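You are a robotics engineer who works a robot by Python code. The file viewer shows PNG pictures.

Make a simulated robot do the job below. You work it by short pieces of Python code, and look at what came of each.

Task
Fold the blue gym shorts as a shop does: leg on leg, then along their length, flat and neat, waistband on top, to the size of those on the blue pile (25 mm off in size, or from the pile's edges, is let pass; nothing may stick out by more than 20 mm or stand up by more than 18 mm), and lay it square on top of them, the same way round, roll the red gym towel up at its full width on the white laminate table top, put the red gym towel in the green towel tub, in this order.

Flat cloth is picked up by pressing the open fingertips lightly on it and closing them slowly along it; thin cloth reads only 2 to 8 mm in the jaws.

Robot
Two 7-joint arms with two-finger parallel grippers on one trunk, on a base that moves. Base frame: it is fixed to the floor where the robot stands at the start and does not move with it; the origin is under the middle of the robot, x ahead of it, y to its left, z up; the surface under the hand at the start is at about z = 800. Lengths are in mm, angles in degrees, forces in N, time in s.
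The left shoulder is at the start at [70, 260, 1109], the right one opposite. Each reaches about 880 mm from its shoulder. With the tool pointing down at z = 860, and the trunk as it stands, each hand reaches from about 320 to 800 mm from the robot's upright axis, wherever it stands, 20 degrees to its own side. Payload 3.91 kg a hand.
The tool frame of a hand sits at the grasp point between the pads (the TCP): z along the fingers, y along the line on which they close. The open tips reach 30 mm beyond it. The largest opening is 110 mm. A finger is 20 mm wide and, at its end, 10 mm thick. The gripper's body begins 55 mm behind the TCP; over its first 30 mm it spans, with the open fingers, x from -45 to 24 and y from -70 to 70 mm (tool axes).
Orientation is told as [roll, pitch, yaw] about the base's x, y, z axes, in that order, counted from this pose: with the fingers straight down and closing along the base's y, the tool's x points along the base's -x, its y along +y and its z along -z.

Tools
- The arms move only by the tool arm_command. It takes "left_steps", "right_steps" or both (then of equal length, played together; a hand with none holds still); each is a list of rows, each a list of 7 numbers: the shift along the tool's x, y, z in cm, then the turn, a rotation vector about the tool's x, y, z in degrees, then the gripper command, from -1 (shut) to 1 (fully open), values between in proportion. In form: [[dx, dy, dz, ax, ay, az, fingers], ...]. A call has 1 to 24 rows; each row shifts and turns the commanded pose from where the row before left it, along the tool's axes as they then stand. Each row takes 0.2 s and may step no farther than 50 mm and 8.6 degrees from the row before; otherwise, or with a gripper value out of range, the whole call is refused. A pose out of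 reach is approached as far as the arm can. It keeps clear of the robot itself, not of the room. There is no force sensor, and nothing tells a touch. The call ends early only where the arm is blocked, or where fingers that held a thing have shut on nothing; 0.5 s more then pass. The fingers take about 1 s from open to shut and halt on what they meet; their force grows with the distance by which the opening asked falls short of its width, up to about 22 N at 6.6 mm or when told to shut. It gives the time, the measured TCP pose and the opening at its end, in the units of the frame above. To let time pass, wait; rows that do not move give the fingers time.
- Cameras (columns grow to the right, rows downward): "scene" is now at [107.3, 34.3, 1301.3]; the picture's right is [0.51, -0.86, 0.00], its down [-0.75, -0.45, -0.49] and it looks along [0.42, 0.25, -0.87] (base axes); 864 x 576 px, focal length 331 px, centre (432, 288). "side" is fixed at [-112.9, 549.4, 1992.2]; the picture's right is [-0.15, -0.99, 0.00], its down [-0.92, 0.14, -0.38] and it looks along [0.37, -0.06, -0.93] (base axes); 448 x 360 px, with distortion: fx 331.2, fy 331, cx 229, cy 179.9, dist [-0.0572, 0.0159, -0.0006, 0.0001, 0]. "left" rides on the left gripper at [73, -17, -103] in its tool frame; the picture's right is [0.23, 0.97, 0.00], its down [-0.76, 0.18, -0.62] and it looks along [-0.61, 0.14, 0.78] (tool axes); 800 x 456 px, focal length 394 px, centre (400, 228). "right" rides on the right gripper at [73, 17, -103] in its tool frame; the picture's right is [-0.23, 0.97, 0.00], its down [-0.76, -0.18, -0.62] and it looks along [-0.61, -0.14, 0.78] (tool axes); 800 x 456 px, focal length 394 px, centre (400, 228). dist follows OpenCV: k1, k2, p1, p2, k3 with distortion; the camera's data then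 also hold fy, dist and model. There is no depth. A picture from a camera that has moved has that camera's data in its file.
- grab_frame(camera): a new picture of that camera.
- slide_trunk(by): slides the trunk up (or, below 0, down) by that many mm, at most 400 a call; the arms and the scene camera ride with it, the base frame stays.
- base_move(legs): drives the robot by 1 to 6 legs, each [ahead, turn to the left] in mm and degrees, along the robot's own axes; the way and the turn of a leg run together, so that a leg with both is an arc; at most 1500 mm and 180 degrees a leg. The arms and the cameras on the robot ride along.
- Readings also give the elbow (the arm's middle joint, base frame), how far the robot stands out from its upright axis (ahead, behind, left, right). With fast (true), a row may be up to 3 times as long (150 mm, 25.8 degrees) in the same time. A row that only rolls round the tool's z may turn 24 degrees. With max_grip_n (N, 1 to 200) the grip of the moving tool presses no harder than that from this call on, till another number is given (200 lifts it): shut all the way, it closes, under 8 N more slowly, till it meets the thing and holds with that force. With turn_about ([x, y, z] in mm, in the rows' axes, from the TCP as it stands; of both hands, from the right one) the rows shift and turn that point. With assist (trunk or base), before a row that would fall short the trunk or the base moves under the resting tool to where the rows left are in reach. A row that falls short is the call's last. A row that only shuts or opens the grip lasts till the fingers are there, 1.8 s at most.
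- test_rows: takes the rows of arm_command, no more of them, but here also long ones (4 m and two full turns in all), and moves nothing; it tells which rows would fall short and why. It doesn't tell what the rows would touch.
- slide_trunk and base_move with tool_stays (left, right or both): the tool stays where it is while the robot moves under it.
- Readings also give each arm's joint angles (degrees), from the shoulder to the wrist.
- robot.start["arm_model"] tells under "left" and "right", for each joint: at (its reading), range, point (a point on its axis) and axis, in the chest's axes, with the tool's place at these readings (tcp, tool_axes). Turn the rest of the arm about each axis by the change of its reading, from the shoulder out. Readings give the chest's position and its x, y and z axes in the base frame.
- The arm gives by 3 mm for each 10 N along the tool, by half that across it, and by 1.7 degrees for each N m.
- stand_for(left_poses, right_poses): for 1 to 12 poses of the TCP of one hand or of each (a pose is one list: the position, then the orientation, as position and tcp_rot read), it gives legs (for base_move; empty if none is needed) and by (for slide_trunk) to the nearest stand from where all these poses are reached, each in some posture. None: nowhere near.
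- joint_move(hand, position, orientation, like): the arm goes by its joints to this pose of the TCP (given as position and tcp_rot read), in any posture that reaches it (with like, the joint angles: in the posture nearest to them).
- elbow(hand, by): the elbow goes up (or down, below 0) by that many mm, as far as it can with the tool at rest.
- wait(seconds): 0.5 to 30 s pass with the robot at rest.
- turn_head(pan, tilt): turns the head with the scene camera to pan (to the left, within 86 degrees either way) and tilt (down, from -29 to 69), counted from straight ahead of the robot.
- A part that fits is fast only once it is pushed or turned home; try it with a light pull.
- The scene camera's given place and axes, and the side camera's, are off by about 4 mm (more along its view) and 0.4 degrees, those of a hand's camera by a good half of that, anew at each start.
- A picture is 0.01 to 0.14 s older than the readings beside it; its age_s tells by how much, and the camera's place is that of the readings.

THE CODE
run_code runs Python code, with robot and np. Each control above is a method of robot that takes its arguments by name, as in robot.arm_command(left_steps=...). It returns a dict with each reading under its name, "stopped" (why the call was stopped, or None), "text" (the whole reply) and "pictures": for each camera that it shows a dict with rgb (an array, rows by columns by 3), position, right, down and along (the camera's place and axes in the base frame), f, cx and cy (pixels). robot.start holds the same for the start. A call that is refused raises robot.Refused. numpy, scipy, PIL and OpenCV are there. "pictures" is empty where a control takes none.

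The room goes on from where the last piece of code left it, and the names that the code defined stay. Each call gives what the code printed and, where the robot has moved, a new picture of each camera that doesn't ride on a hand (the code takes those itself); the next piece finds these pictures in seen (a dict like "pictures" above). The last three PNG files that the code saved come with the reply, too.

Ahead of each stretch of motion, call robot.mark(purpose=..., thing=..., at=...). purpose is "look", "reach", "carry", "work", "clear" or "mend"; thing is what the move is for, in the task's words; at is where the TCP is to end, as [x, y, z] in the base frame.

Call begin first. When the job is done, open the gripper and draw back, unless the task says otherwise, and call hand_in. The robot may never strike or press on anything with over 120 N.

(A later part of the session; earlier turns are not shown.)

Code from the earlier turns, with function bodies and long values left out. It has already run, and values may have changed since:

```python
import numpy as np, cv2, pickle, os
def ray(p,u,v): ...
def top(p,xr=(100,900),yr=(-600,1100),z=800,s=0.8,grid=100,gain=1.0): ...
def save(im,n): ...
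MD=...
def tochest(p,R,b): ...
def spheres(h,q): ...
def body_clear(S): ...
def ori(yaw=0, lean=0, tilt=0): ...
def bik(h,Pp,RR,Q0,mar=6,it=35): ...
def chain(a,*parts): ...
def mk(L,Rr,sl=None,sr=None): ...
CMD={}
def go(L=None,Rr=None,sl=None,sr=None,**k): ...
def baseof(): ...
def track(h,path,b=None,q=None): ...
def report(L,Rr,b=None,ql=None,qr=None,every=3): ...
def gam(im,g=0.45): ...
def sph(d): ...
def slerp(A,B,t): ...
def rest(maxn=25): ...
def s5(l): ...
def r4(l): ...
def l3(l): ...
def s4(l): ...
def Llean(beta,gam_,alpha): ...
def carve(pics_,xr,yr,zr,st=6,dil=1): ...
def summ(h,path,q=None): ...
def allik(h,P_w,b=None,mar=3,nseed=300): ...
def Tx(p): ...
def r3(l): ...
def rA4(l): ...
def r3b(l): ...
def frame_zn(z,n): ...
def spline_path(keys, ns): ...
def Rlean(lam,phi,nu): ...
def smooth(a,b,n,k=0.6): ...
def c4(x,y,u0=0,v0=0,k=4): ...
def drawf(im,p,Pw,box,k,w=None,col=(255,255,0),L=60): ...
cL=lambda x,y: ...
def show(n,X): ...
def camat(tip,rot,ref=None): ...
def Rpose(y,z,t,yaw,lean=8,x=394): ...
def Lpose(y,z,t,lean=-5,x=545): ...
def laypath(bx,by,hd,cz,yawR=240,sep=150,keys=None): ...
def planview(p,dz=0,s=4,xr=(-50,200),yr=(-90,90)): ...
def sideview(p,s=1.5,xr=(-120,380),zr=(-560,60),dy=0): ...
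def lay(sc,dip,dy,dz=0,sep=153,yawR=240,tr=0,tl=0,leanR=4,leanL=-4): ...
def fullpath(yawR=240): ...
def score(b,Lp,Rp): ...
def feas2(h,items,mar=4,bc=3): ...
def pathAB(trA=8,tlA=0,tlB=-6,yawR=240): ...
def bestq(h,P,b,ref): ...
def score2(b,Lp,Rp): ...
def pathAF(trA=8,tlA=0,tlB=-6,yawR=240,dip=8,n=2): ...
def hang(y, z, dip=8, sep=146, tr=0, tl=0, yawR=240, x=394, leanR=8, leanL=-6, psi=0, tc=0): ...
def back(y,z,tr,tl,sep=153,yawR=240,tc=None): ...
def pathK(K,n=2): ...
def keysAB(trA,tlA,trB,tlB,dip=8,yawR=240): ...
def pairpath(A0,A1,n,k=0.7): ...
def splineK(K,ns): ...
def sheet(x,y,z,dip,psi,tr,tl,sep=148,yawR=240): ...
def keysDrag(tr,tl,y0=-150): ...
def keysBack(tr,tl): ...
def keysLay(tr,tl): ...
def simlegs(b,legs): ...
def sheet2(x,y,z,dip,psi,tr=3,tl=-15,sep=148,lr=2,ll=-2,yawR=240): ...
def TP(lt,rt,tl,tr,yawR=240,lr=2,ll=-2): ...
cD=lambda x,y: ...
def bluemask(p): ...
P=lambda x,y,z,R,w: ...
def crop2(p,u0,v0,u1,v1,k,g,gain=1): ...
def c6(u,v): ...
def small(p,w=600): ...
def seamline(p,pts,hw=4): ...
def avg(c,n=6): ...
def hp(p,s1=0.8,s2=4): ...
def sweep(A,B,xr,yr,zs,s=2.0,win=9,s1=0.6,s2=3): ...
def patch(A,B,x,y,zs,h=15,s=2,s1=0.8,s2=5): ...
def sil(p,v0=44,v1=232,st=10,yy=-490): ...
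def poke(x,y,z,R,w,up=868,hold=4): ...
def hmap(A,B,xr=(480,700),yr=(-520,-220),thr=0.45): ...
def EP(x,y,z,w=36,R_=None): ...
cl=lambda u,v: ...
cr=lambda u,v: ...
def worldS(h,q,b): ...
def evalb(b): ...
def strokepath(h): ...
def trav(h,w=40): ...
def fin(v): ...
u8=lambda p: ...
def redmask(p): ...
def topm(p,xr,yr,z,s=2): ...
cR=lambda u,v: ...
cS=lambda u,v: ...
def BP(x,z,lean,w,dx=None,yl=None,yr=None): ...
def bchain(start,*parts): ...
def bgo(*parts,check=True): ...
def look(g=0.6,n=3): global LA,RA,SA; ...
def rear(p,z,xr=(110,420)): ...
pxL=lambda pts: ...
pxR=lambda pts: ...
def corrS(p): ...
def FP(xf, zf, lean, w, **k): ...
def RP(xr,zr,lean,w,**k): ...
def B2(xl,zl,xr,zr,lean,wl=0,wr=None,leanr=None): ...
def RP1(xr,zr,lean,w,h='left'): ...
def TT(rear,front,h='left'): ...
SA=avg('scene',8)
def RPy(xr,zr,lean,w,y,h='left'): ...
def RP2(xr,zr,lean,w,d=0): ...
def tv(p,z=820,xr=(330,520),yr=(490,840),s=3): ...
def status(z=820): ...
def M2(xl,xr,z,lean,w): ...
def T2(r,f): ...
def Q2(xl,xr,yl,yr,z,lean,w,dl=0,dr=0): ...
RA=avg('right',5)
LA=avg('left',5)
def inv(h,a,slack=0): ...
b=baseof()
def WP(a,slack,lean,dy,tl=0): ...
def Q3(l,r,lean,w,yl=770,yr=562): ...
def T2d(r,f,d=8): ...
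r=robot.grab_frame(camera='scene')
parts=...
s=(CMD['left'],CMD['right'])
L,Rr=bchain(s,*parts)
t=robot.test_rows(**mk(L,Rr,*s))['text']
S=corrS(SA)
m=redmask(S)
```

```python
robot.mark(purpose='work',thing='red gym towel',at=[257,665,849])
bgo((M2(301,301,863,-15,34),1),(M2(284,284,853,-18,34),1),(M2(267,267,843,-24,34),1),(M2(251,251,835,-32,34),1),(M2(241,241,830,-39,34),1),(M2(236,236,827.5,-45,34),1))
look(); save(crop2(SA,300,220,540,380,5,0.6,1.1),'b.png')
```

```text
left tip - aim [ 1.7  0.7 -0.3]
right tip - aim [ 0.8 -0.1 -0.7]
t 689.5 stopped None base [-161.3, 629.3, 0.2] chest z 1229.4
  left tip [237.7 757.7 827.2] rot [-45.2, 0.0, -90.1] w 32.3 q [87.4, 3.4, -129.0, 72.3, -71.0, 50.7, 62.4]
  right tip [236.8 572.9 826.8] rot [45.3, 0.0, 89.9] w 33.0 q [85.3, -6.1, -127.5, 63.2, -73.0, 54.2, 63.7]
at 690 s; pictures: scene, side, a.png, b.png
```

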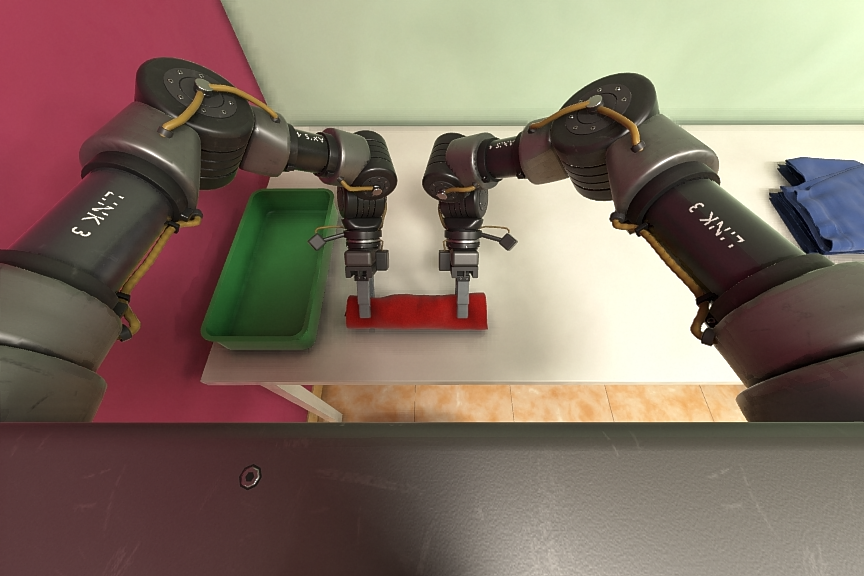

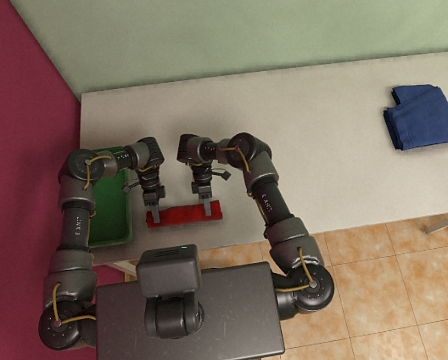

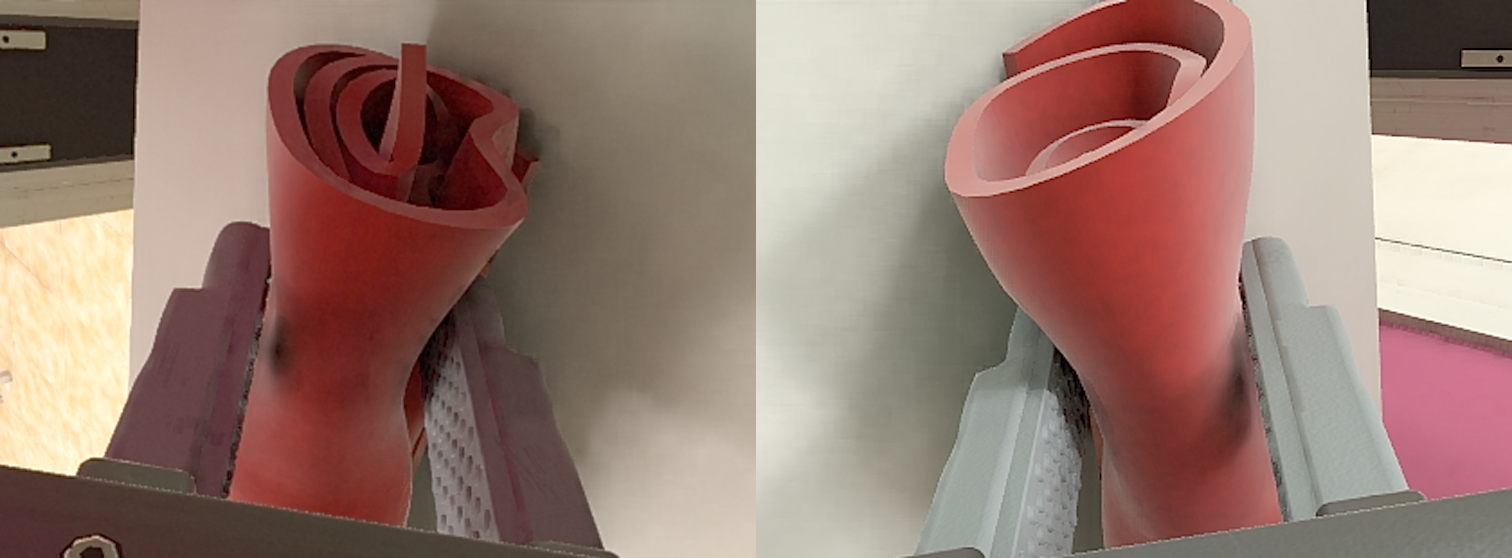

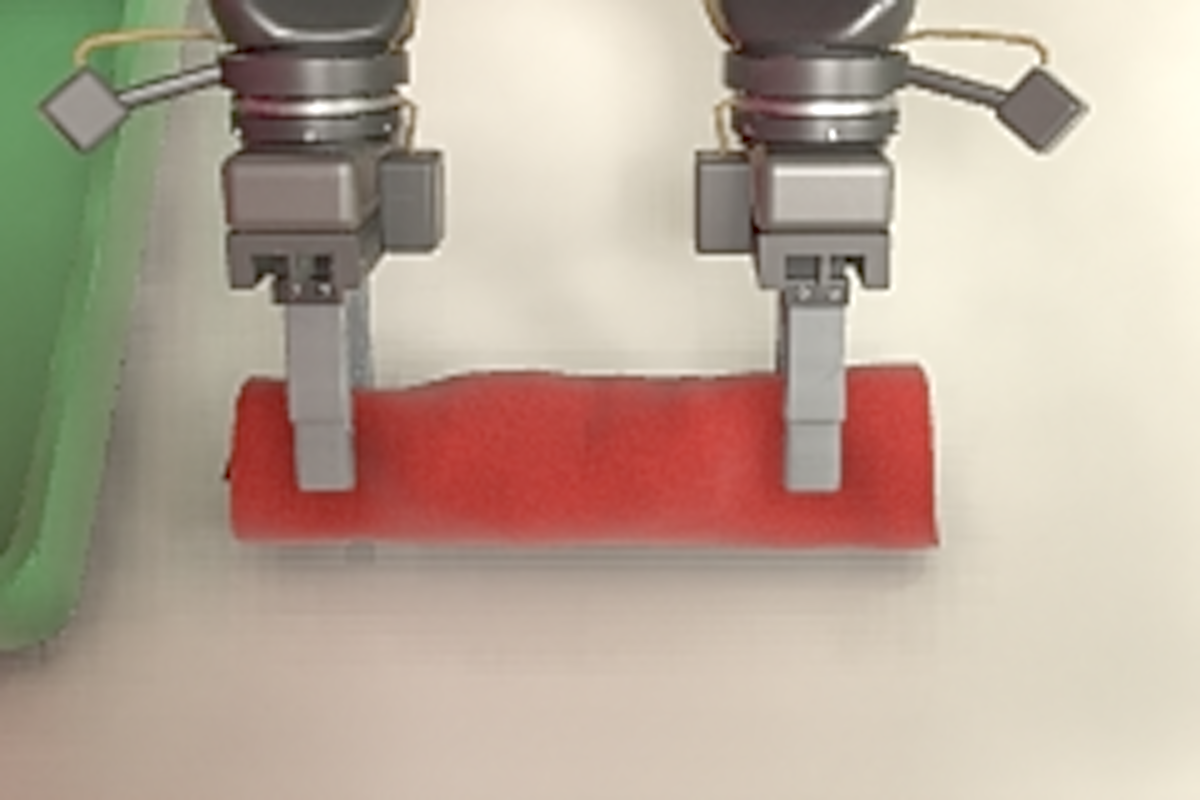

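```python
robot.mark(purpose='work',thing='red gym towel',at=[331,665,866])
bgo((RP2(229,839,-39,40),1),(RP2(235,839,-31.5,49),1),(RP2(244,839.5,-24,60),1),(RP2(255,840,-17,71),1),(RP2(268,840,-10,81),1),(RP2(284,839.5,-4,90),1))
status(); save(crop2(SA,300,220,540,380,5,0.6,1.1),'b.png')
```

```text
left tip - aim [ 0.6  0.3 -1. ]
right tip - aim [ 0.3  0.2 -0.3]
t 691.6 stopped None base [-161.3, 629.3, 0.2] chest z 1231.3
  left tip [329.5 757.3 835.4] rot [-4.1, -0.2, -90.2] w 90.2 q [94.5, 13.7, -120.0, 96.8, -61.2, 5.2, 81.9]
  right tip [329.2 573.2 836.1] rot [4.2, -0.1, 90.0] w 90.4 q [93.0, 4.1, -117.4, 89.8, -63.1, 7.3, 85.7]
rear [228, 226, 228, 236, 241, 241, 241, 239, 236, None]
far  [316, 314, 309]
at 693 s; pictures: scene, side, a.png, c.png, b.png
```

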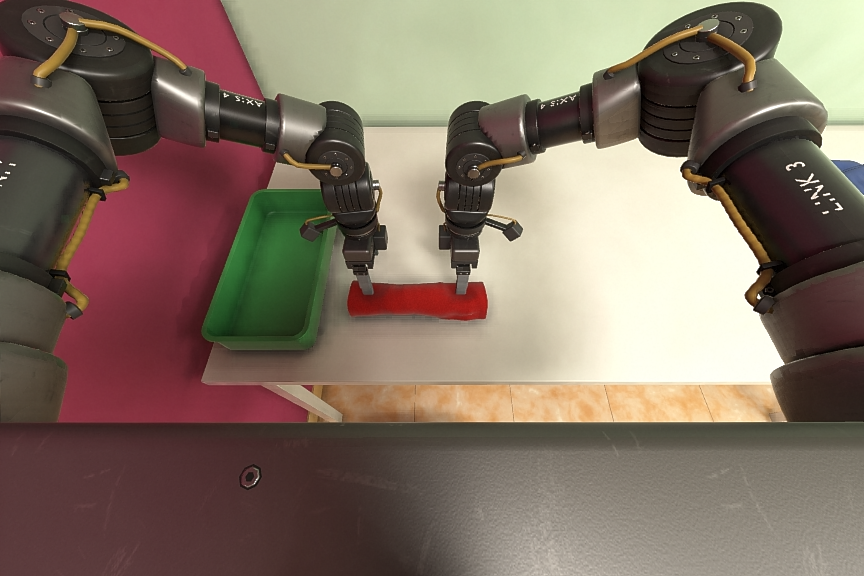

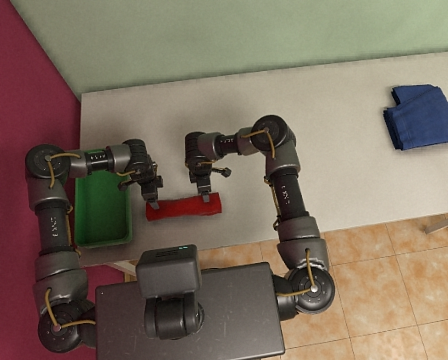

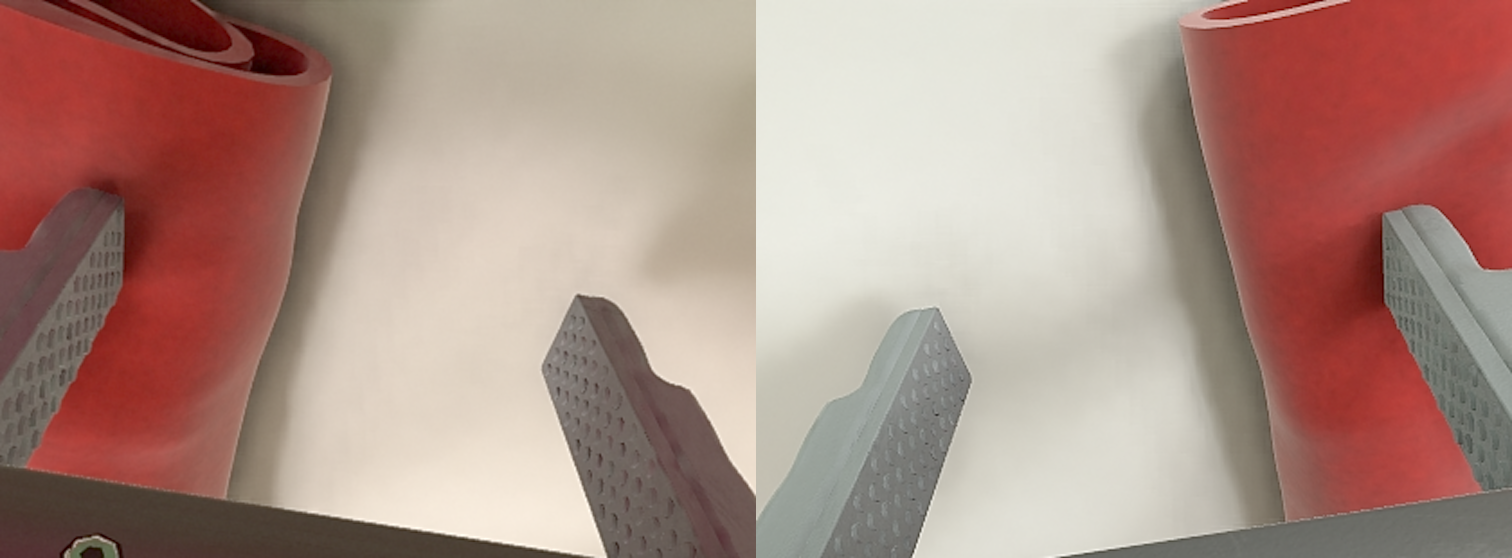

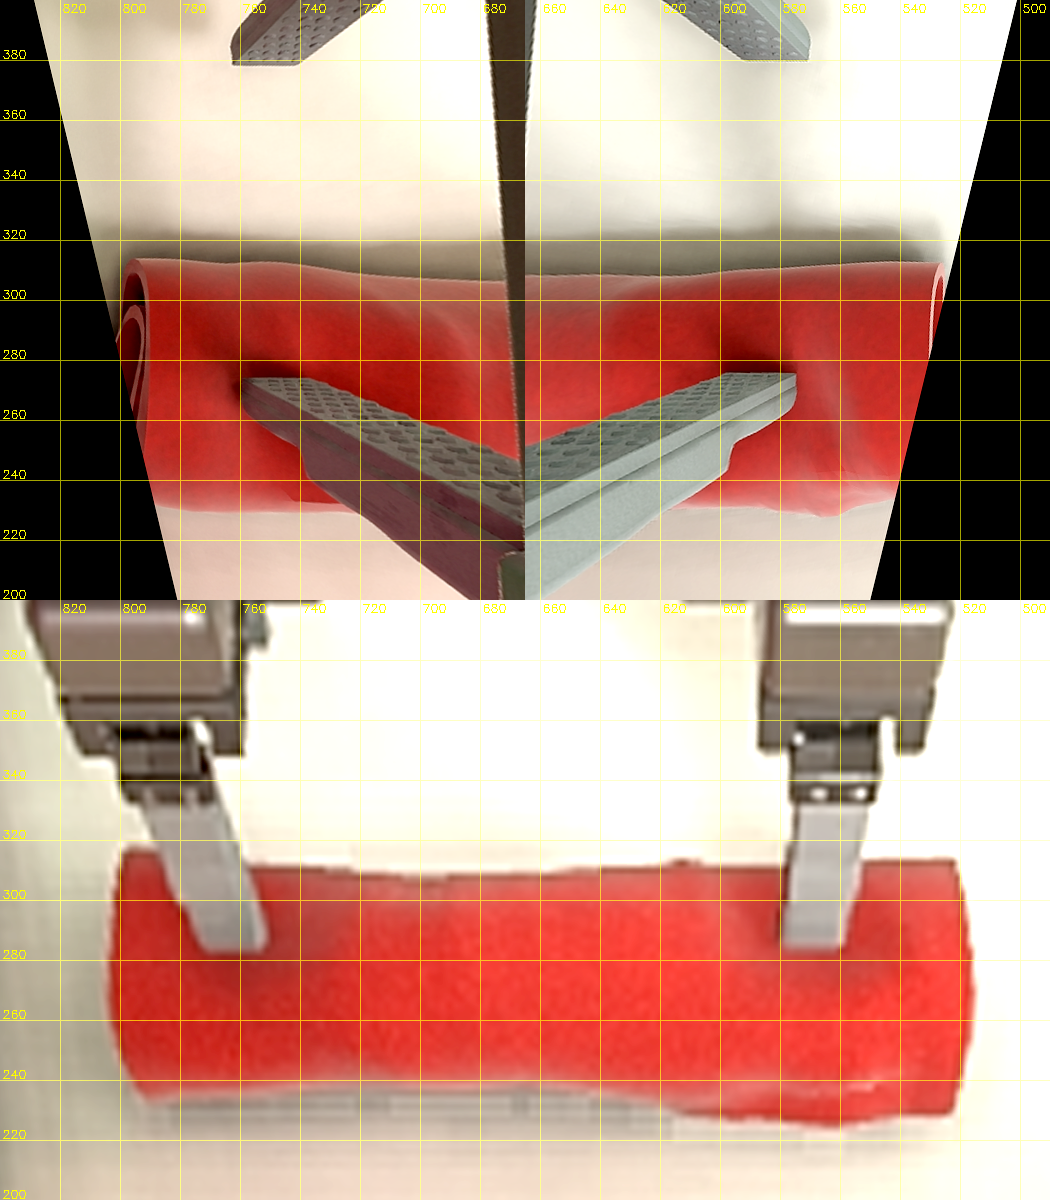

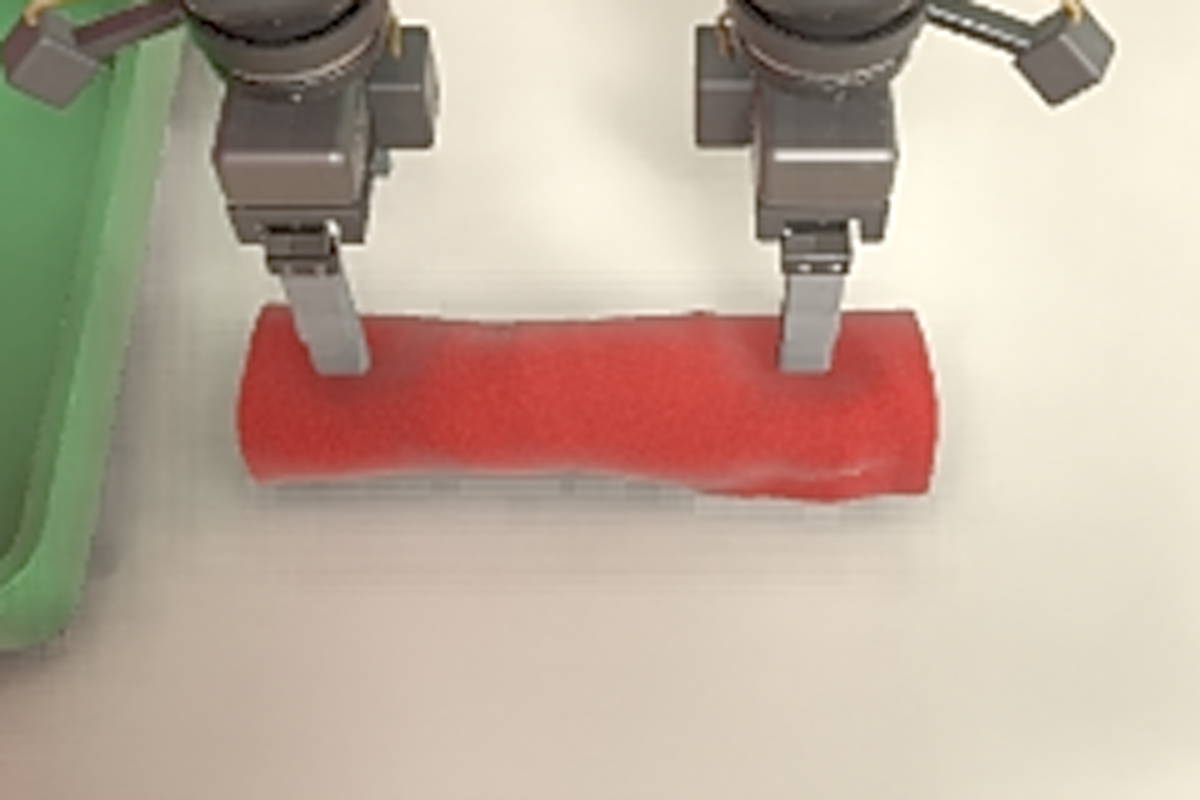

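```python
robot.mark(purpose='work',thing='red gym towel',at=[366,665,870])
bgo((RP2(303,840.5,-1,90),1),(RP2(321,840,1,90),1))
status(); save(crop2(SA,300,220,540,380,5,0.6,1.1),'b.png')
```

```text
left tip - aim [-0.   0.4 -0.7]
right tip - aim [ 0.4 -0.6 -0.3]
t 694.4 stopped None base [-161.3, 629.3, 0.2] chest z 1231.3
  left tip [366.  757.4 840.1] rot [0.9, -0.2, -90.2] w 90.2 q [95.0, 13.2, -120.1, 93.2, -60.5, 2.5, 79.3]
  right tip [366.4 572.4 840.5] rot [-0.8, -0.1, 89.9] w 90.2 q [93.7, 3.6, -118.0, 86.0, -62.3, 4.8, 82.9]
rear [266, 266, 259, 252, 248, 248, 248, 250, 250, None]
far  [334, 332, 330]
at 695 s; pictures: scene, side, a.png, c.png, b.png
```

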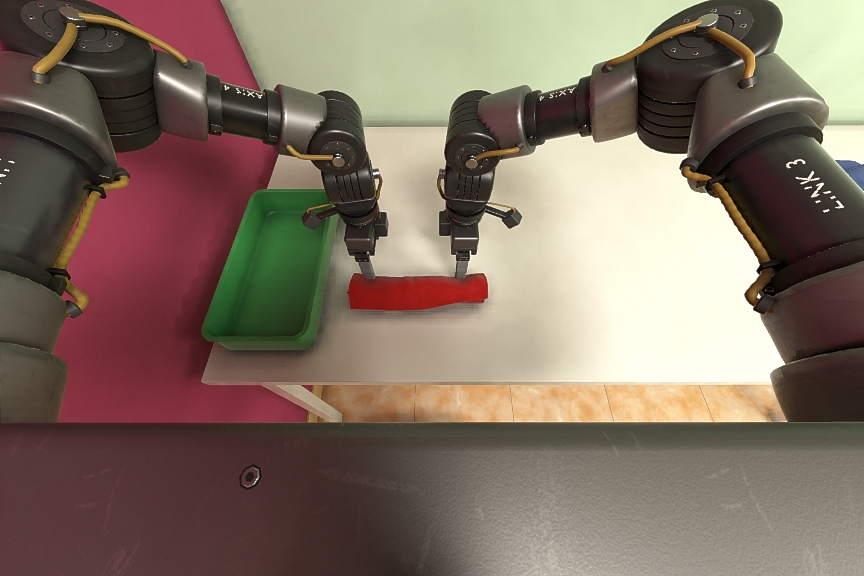

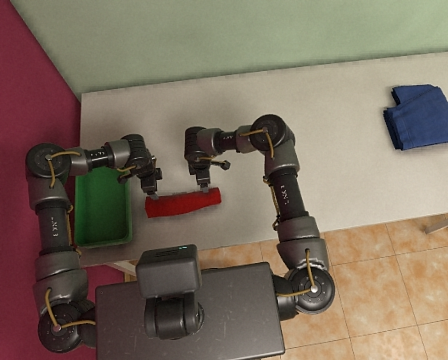

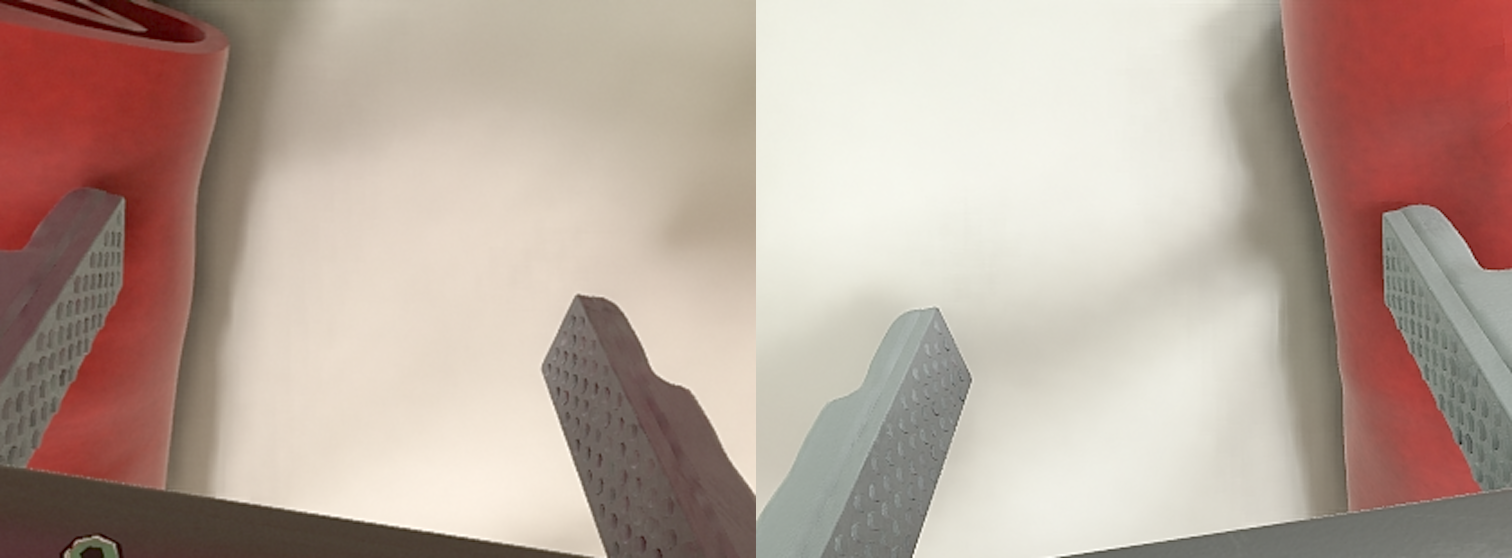

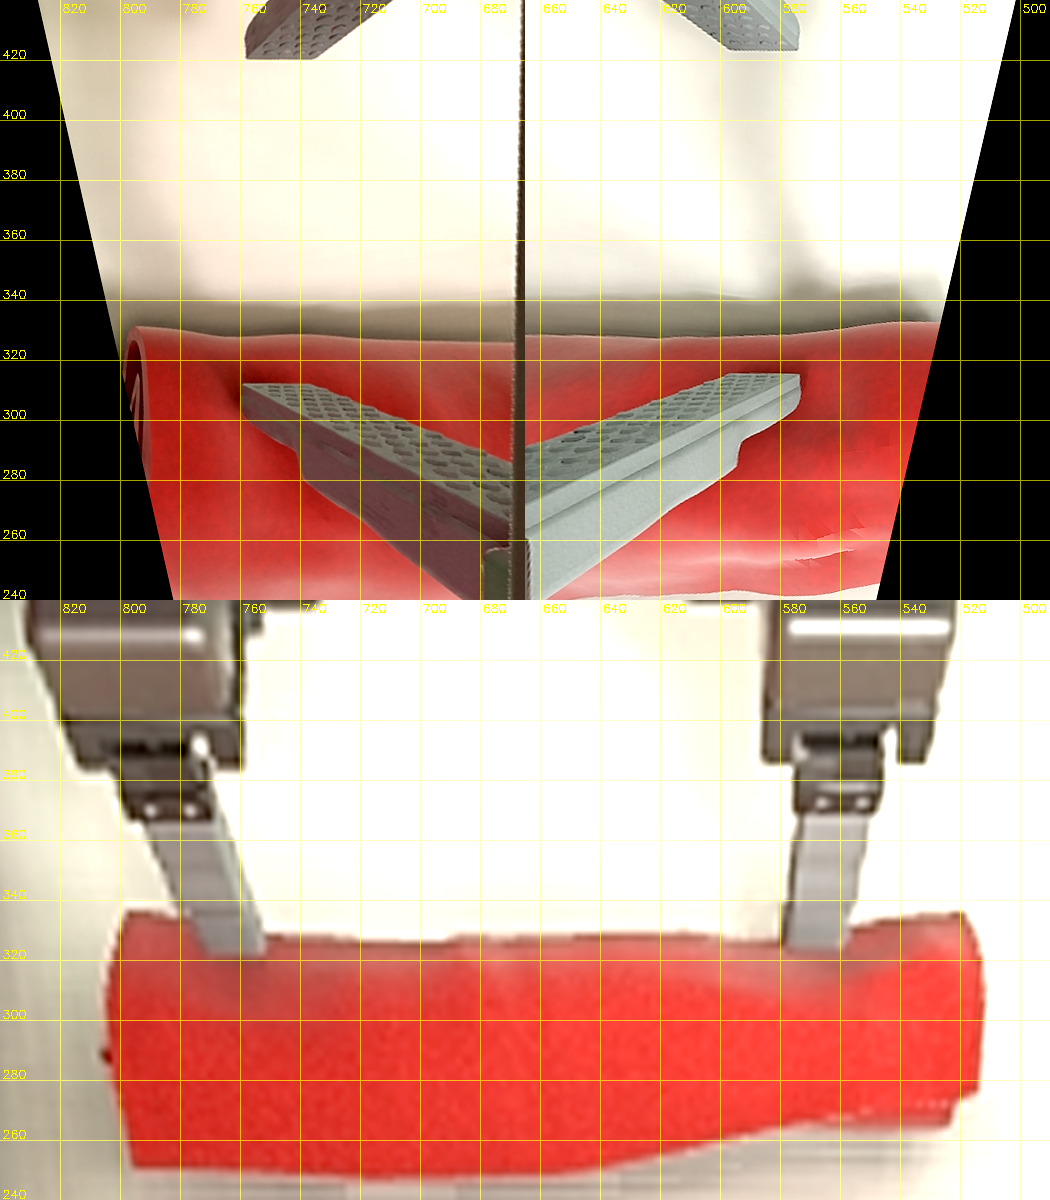

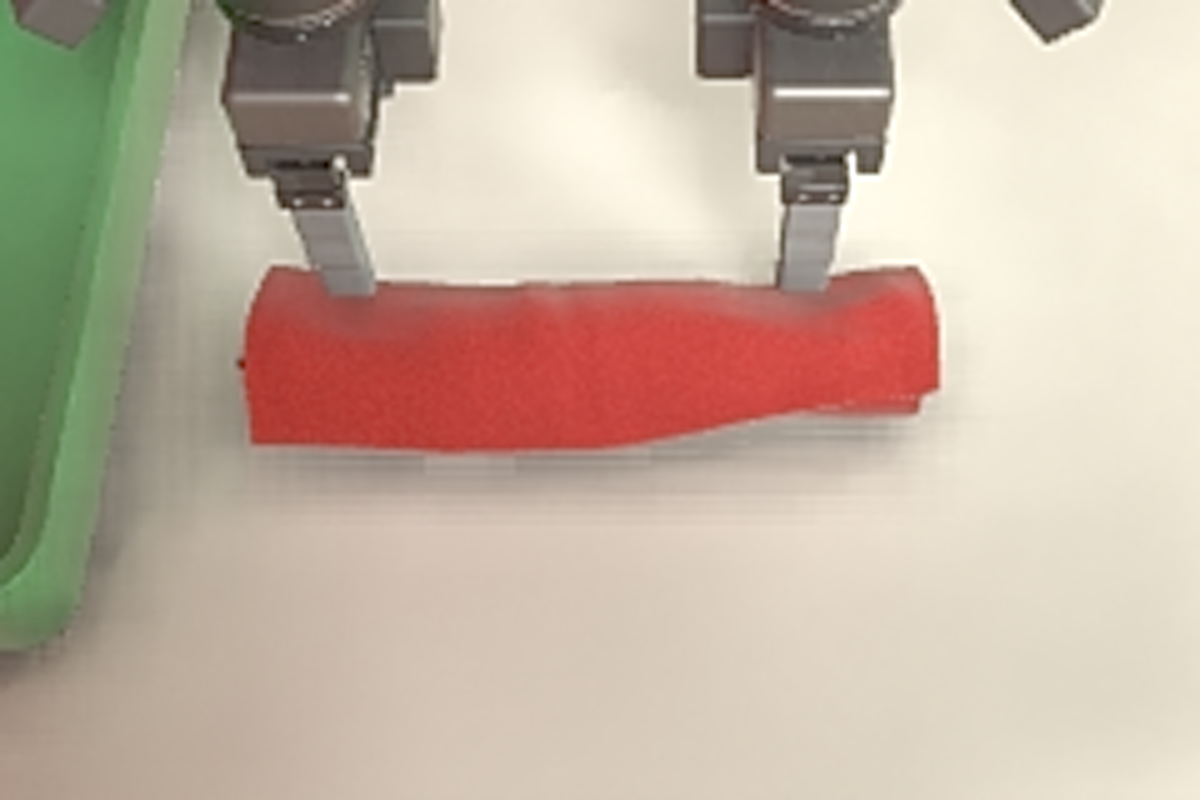

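```python
rng=np.random.default_rng(0)
def manifold(h,tip,R,b,n=150,mar=4):
    m=MD[h];p,Rc=tochest(np.array(tip,float)-30*R[:,2],R,b)
    Q0=rng.uniform(m['rng'][:,0],m['rng'][:,1],(n,7))
    Q,e=bik(h,np.tile(p,(n,1)),np.tile(Rc,(n,1,1)),Q0,mar,60); Q=Q[e<1.5]; Q[:,6]=(Q[:,6]+180)%360-180
    out=[]
    for q in Q:
        S=worldS(h,q,b); out.append((float((S[:-1,1]+S[:-1,3]).max()),S[5,:3].round().astype(int).tolist(),q.round().astype(int).tolist(),round(body_clear(spheres(h,q)))))
    return sorted(out)
b=baseof()
for cz in (1230,1330,1425):
  for tilt in (0,15,25):
    o=[x for x in manifold('left',(352,960,812),ori(180,0,tilt),(b[0],b[1],b[2],cz)) if x[3]>5]
    fam=[x for x in o if x[2][2]<-20]
    print(cz,tilt,len(o),'best',o[0] if o else None,'| same family',fam[0] if fam else None)
for hd in (0,10,20):
  for tilt in (0,15):
    o=[x for x in manifold('right',(345,950,812),ori(180,0,tilt),(b[0],b[1],hd,1230)) if x[3]>5]
    print('R',hd,tilt,len(o),o[len(o)//2] if o else None)
```

```text
1230 0 65 best (1033.0000699999296, [274, 793, 1255], [97, -18, 131, 97, 51, 2, 13], 33) | same family (1135.096164319491, [235, 1077, 1276], [102, 32, -143, 98, -43, 4, -27], 110)
1230 15 28 best (1071.1359545492787, [264, 1013, 1273], [101, 22, -143, 97, -55, 0, -18], 92) | same family (1071.1359545492787, [264, 1013, 1273], [101, 22, -143, 97, -55, 0, -18], 92)
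1230 25 33 best (1025.1874463428412, [278, 967, 1260], [98, 14, -143, 94, -63, -1, -13], 80) | same family (1025.1874463428412, [278, 967, 1260], [98, 14, -143, 94, -63, -1, -13], 80)
1330 0 97 best (1033.0000699999296, [280, 829, 1290], [87, -12, 141, 86, 39, 1, 15], 42) | same family (1114.556026195816, [247, 1057, 1296], [88, 29, -143, 86, -36, 2, -31], 105)
1330 15 54 best (1003.3373591809575, [80, 905, 992], [22, 1, 15, 80, -67, -111, -130], 28) | same family (1031.4916500023285, [54, 973, 990], [19, 14, -21, 88, 19, -106, 177], 55)
1330 25 56 best (992.9181462712163, [76, 935, 993], [22, 7, -3, 80, -56, -111, -126], 40) | same family (1009.9290775399145, [277, 952, 1269], [84, 12, -143, 80, -59, -5, -18], 75)
1425 0 100 best (1033.0000699999296, [47, 913, 1073], [17, 3, 9, 71, -3, -88, 174], 31) | same family (1082.3126205444262, [243, 1024, 1308], [75, 23, -143, 69, -30, 4, -35], 92)
1425 15 85 best (1003.3373591809575, [52, 937, 1077], [18, 9, -19, 69, 24, -88, 171], 41) | same family (1026.0352294866216, [256, 968, 1295], [73, 15, -143, 65, -45, -2, -29], 75)
1425 25 62 best (983.2327987963681, [93, 877, 1094], [25, 0, -24, 52, 68, -76, 134], 17) | same family (983.2327987963681, [93, 877, 1094], [25, 0, -24, 52, 68, -76, 134], 17)
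R 0 0 0 None
R 0 15 0 None
R 10 0 0 None
R 10 15 0 None
R 20 0 0 None
R 20 15 66 (993.3373087841371, [241, 647, 1068], [59, -19, -34, 34, -70, -60, -54], 7)
at 695 s; pictures: none, as the robot has not moved
```

```python
robot.mark(purpose='reach',thing='red gym towel',at=[296,662,912])
s=(CMD['left'],CMD['right'])
L=chain(s[0],(P(367,755,862,ori(270,1,0),92),1),(P(352,728,880,ori(270,0,0),98),1),(P(324,692,886,ori(270,-1,0),104),1),(P(296,662,882,ori(270,-2,0),108),1),(P(296,662,882,ori(270,-2,0),108),1))
Rr=chain(s[1],(P(367,570,864,ori(90,1,0),94),1),(P(362,538,896,ori(90,0,0),100),1),(P(355,498,922,ori(90,0,0),106),1),(P(347,456,942,ori(90,0,0),110),1),(P(341,420,955,ori(90,0,0),110),1))
report(L,Rr,every=1)
t=robot.test_rows(**mk(L,Rr,*s))['text'];print(t[:300]); assert 'every row is in reach' in t
go(L,Rr,sl=s[0],sr=s[1])
look(); print(rear(corrS(SA),820,(110,500)))
save(crop2(SA,300,220,540,380,5,0.6,1.1),'b.png')
save(np.vstack([gam(top(LA,(190,370),(490,840),822,3.5,20),0.6),gam(top(RA,(190,370),(490,840),822,3.5,20),0.6)]),'c.png')
save(np.hstack([gam(LA['rgb'],0.6),gam(RA['rgb'],0.6)]),'a.png')
```

```text
0 [98, 13, -120, 94, -61, 5, 81] 0 [97, 4, -119, 88, -62, 7, 85] 0 pair 85 body 75 60
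1 [100, 10, -119, 96, -62, 7, 85] 0 [102, 9, -119, 94, -62, 10, 85] 0 pair 91 body 69 67
2 [101, 5, -118, 99, -61, 8, 92] 0 [106, 15, -120, 101, -62, 11, 85] 0 pair 99 body 61 77
3 [101, 1, -118, 100, -61, 8, 98] 0 [110, 21, -122, 106, -62, 11, 83] 0 pair 113 body 53 87
4 [101, 1, -118, 101, -60, 8, 98] 0 [112, 26, -123, 110, -62, 12, 81] 0 pair 147 body 53 95
every row is in reach
left tip - aim [ 0.3  1.  -1.3]
right tip - aim [ 0.5 -0.3 -0.9]
t 696.2 stopped None base [-161.3, 629.3, 0.2] chest z 1230.4
  left tip [296.3 663.  880.7] rot [-2.1, 0.1, -90.1] w 108.3 q [98.0, 2.5, -113.5, 100.1, -65.7, 5.9, 96.7]
  right tip [341.5 419.7 954.1] rot [0.2, -0.1, 90.0] w 110.1 q [109.3, 27.5, -117.2, 108.9, -67.5, 10.7, 79.4]
[204, 202, 202, 200, 198, 202, 212, 230, 230, None]
at 696 s; pictures: scene, side, b.png, c.png, a.png
```

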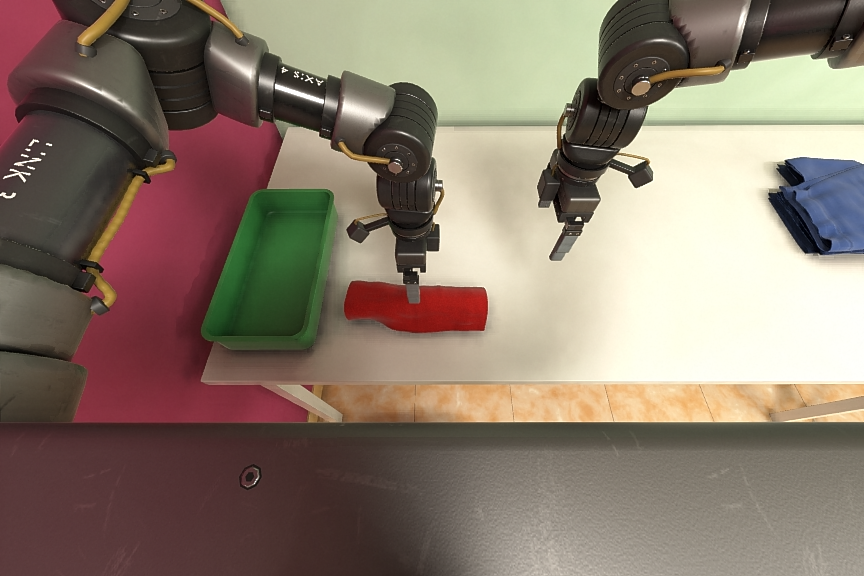

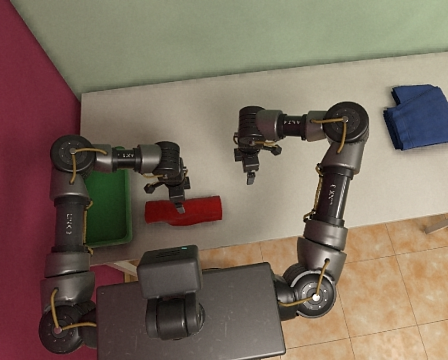

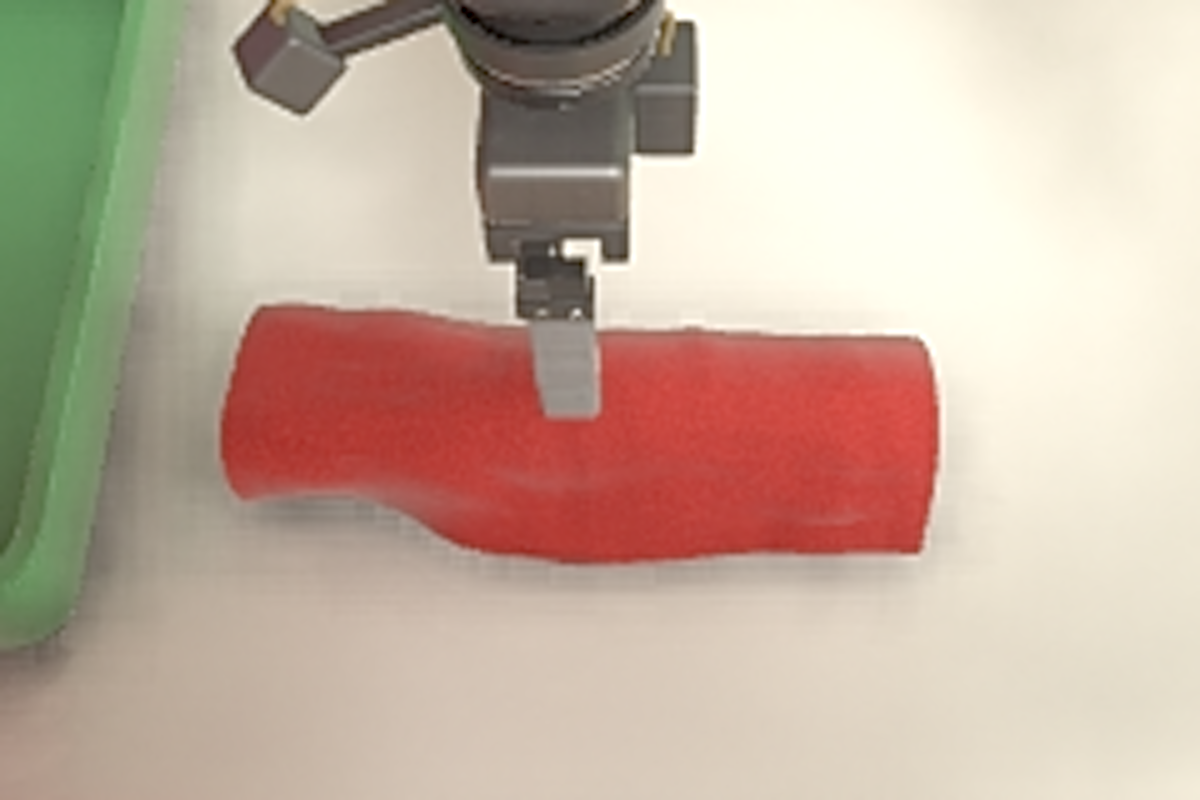

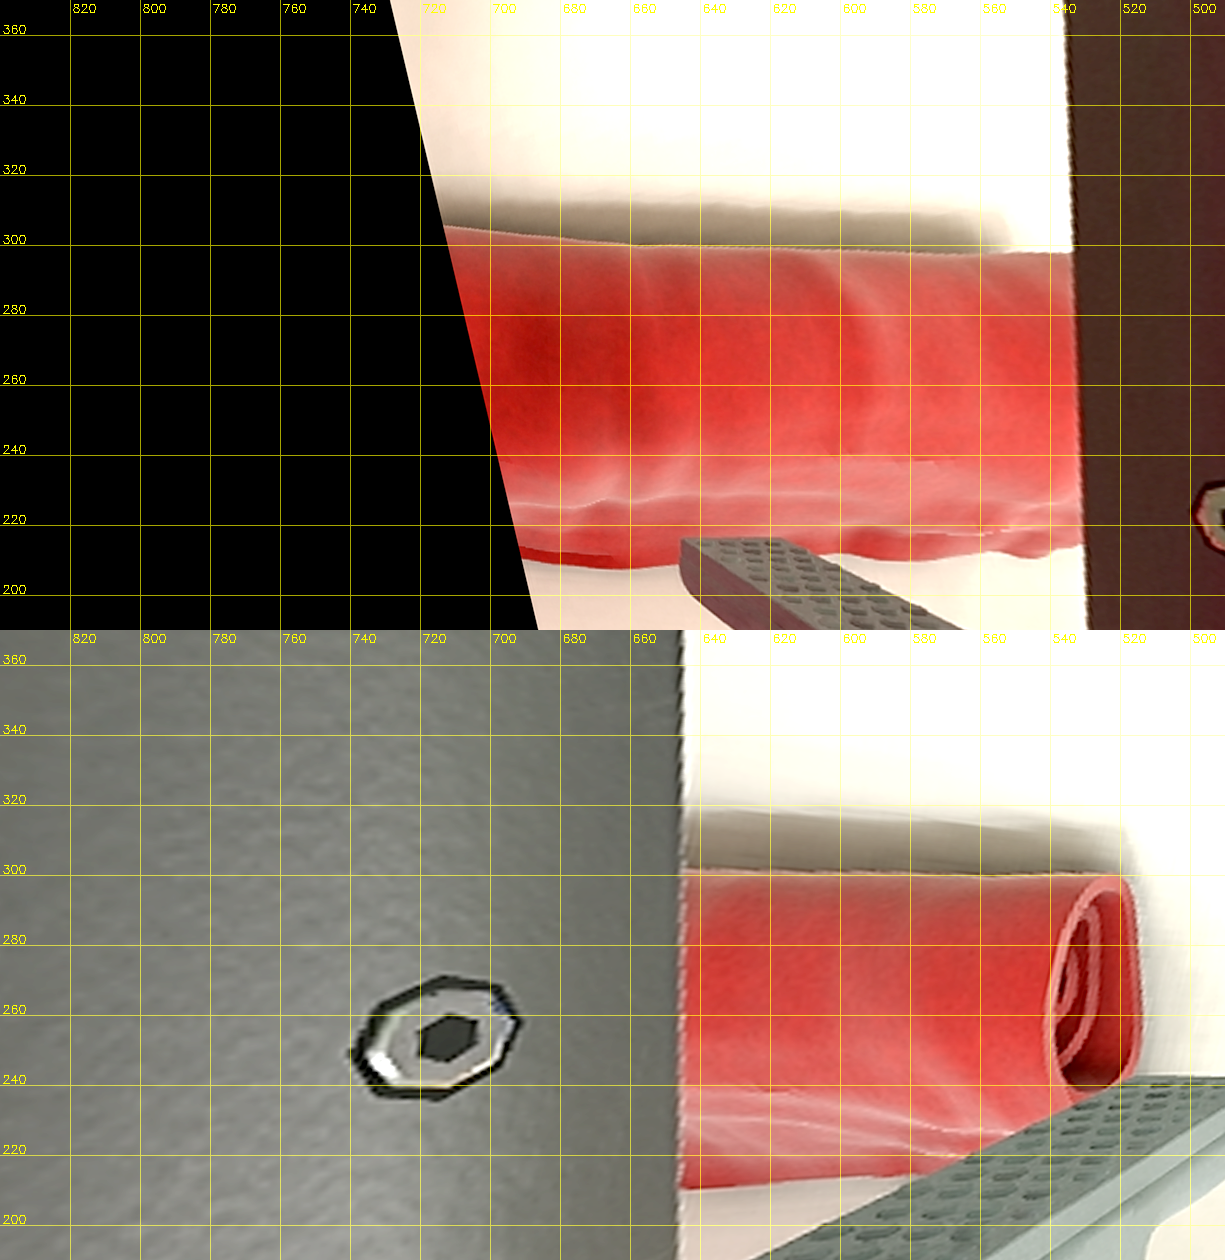

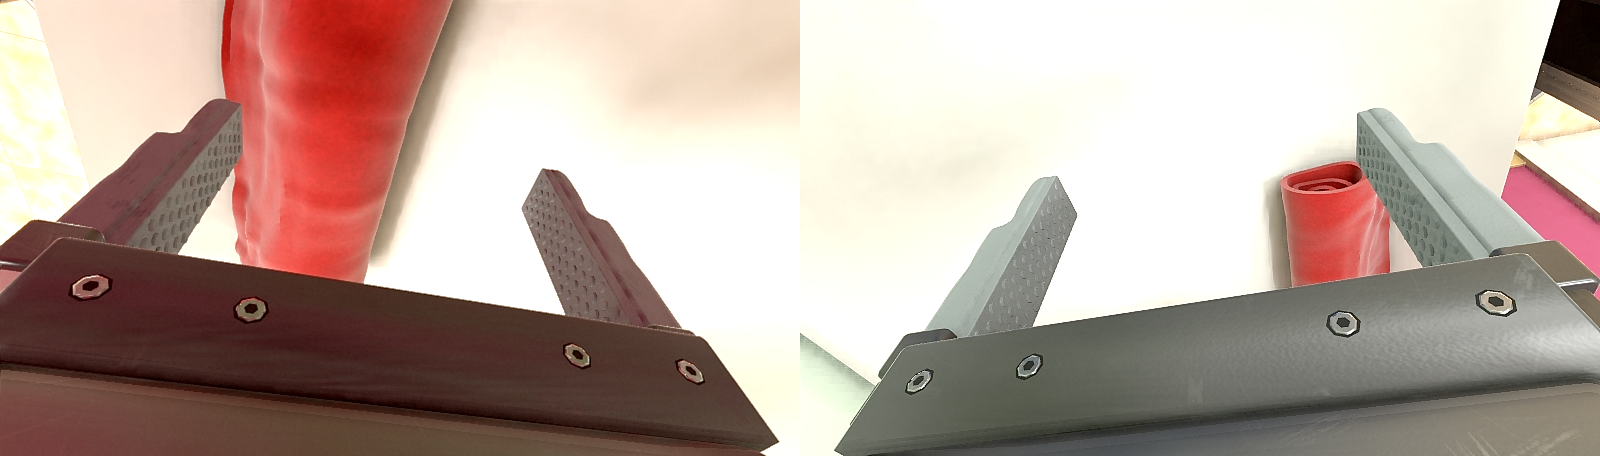

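```python
def LP(x,z,lean,w,y=662): return P(x,y,z,ori(270,lean,0),w)
robot.mark(purpose='reach',thing='red gym towel',at=[266,662,838])
s=CMD['left']
L=chain(s,(LP(272,860,-2,108),1),(LP(264,832,-2,108),1),(LP(264,812,-2,106),1),(LP(264,808,-2,94),1),(LP(265,808,-2,76),1),(LP(266,808,-2,60),1),(LP(266,808,-2,46),1),(LP(266,808,-2,35),1),(LP(266,808,-2,35),1))
t=robot.test_rows(**mk(L,None,s))['text']; assert 'every row is in reach' in t
go(L,None,sl=s)
robot.mark(purpose='work',thing='red gym towel',at=[297,662,878])
s=CMD['left']
L=chain(s,(LP(270,818,-2,35),1),(LP(282,836,-2,35),1),(LP(296,848,-2,35),1))
go(L,None,sl=s)
look()
save(crop2(SA,300,220,540,380,5,0.6,1.1),'b.png')
save(np.hstack([crop2(LA,200,0,620,310,1.8,0.6,1.1),crop2(RA,440,110,640,310,2.79,0.6,1.0)]),'a.png')
```

```text
left tip - aim [ 0.3  0.7 -0.3]
t 699.3 stopped None base [-161.3, 629.3, 0.2] chest z 1229.5
  left tip [266.3 662.7 807.7] rot [-1.9, 0.2, -90.2] w 34.9 q [90.1, 0.8, -118.2, 100.4, -62.1, -2.9, 98.2]
  right tip [341.5 419.6 954. ] rot [0.3, 0.0, 90.0] w 110.1 q [109.2, 27.4, -117.0, 108.8, -67.8, 10.8, 79.4]
left tip - aim [ 0.6  0.7 -0.8]
t 700.4 stopped None base [-161.3, 629.3, 0.2] chest z 1229.4
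  left tip [296.6 662.7 847.2] rot [-2.0, 0.2, -90.2] w 34.7 q [94.4, 1.7, -115.6, 97.6, -64.2, 3.0, 95.0]
  right tip [341.5 419.6 954. ] rot [0.3, 0.0, 90.0] w 110.1 q [109.3, 27.4, -117.0, 108.8, -67.8, 10.8, 79.4]
at 701 s; pictures: scene, side, b.png, a.png
```

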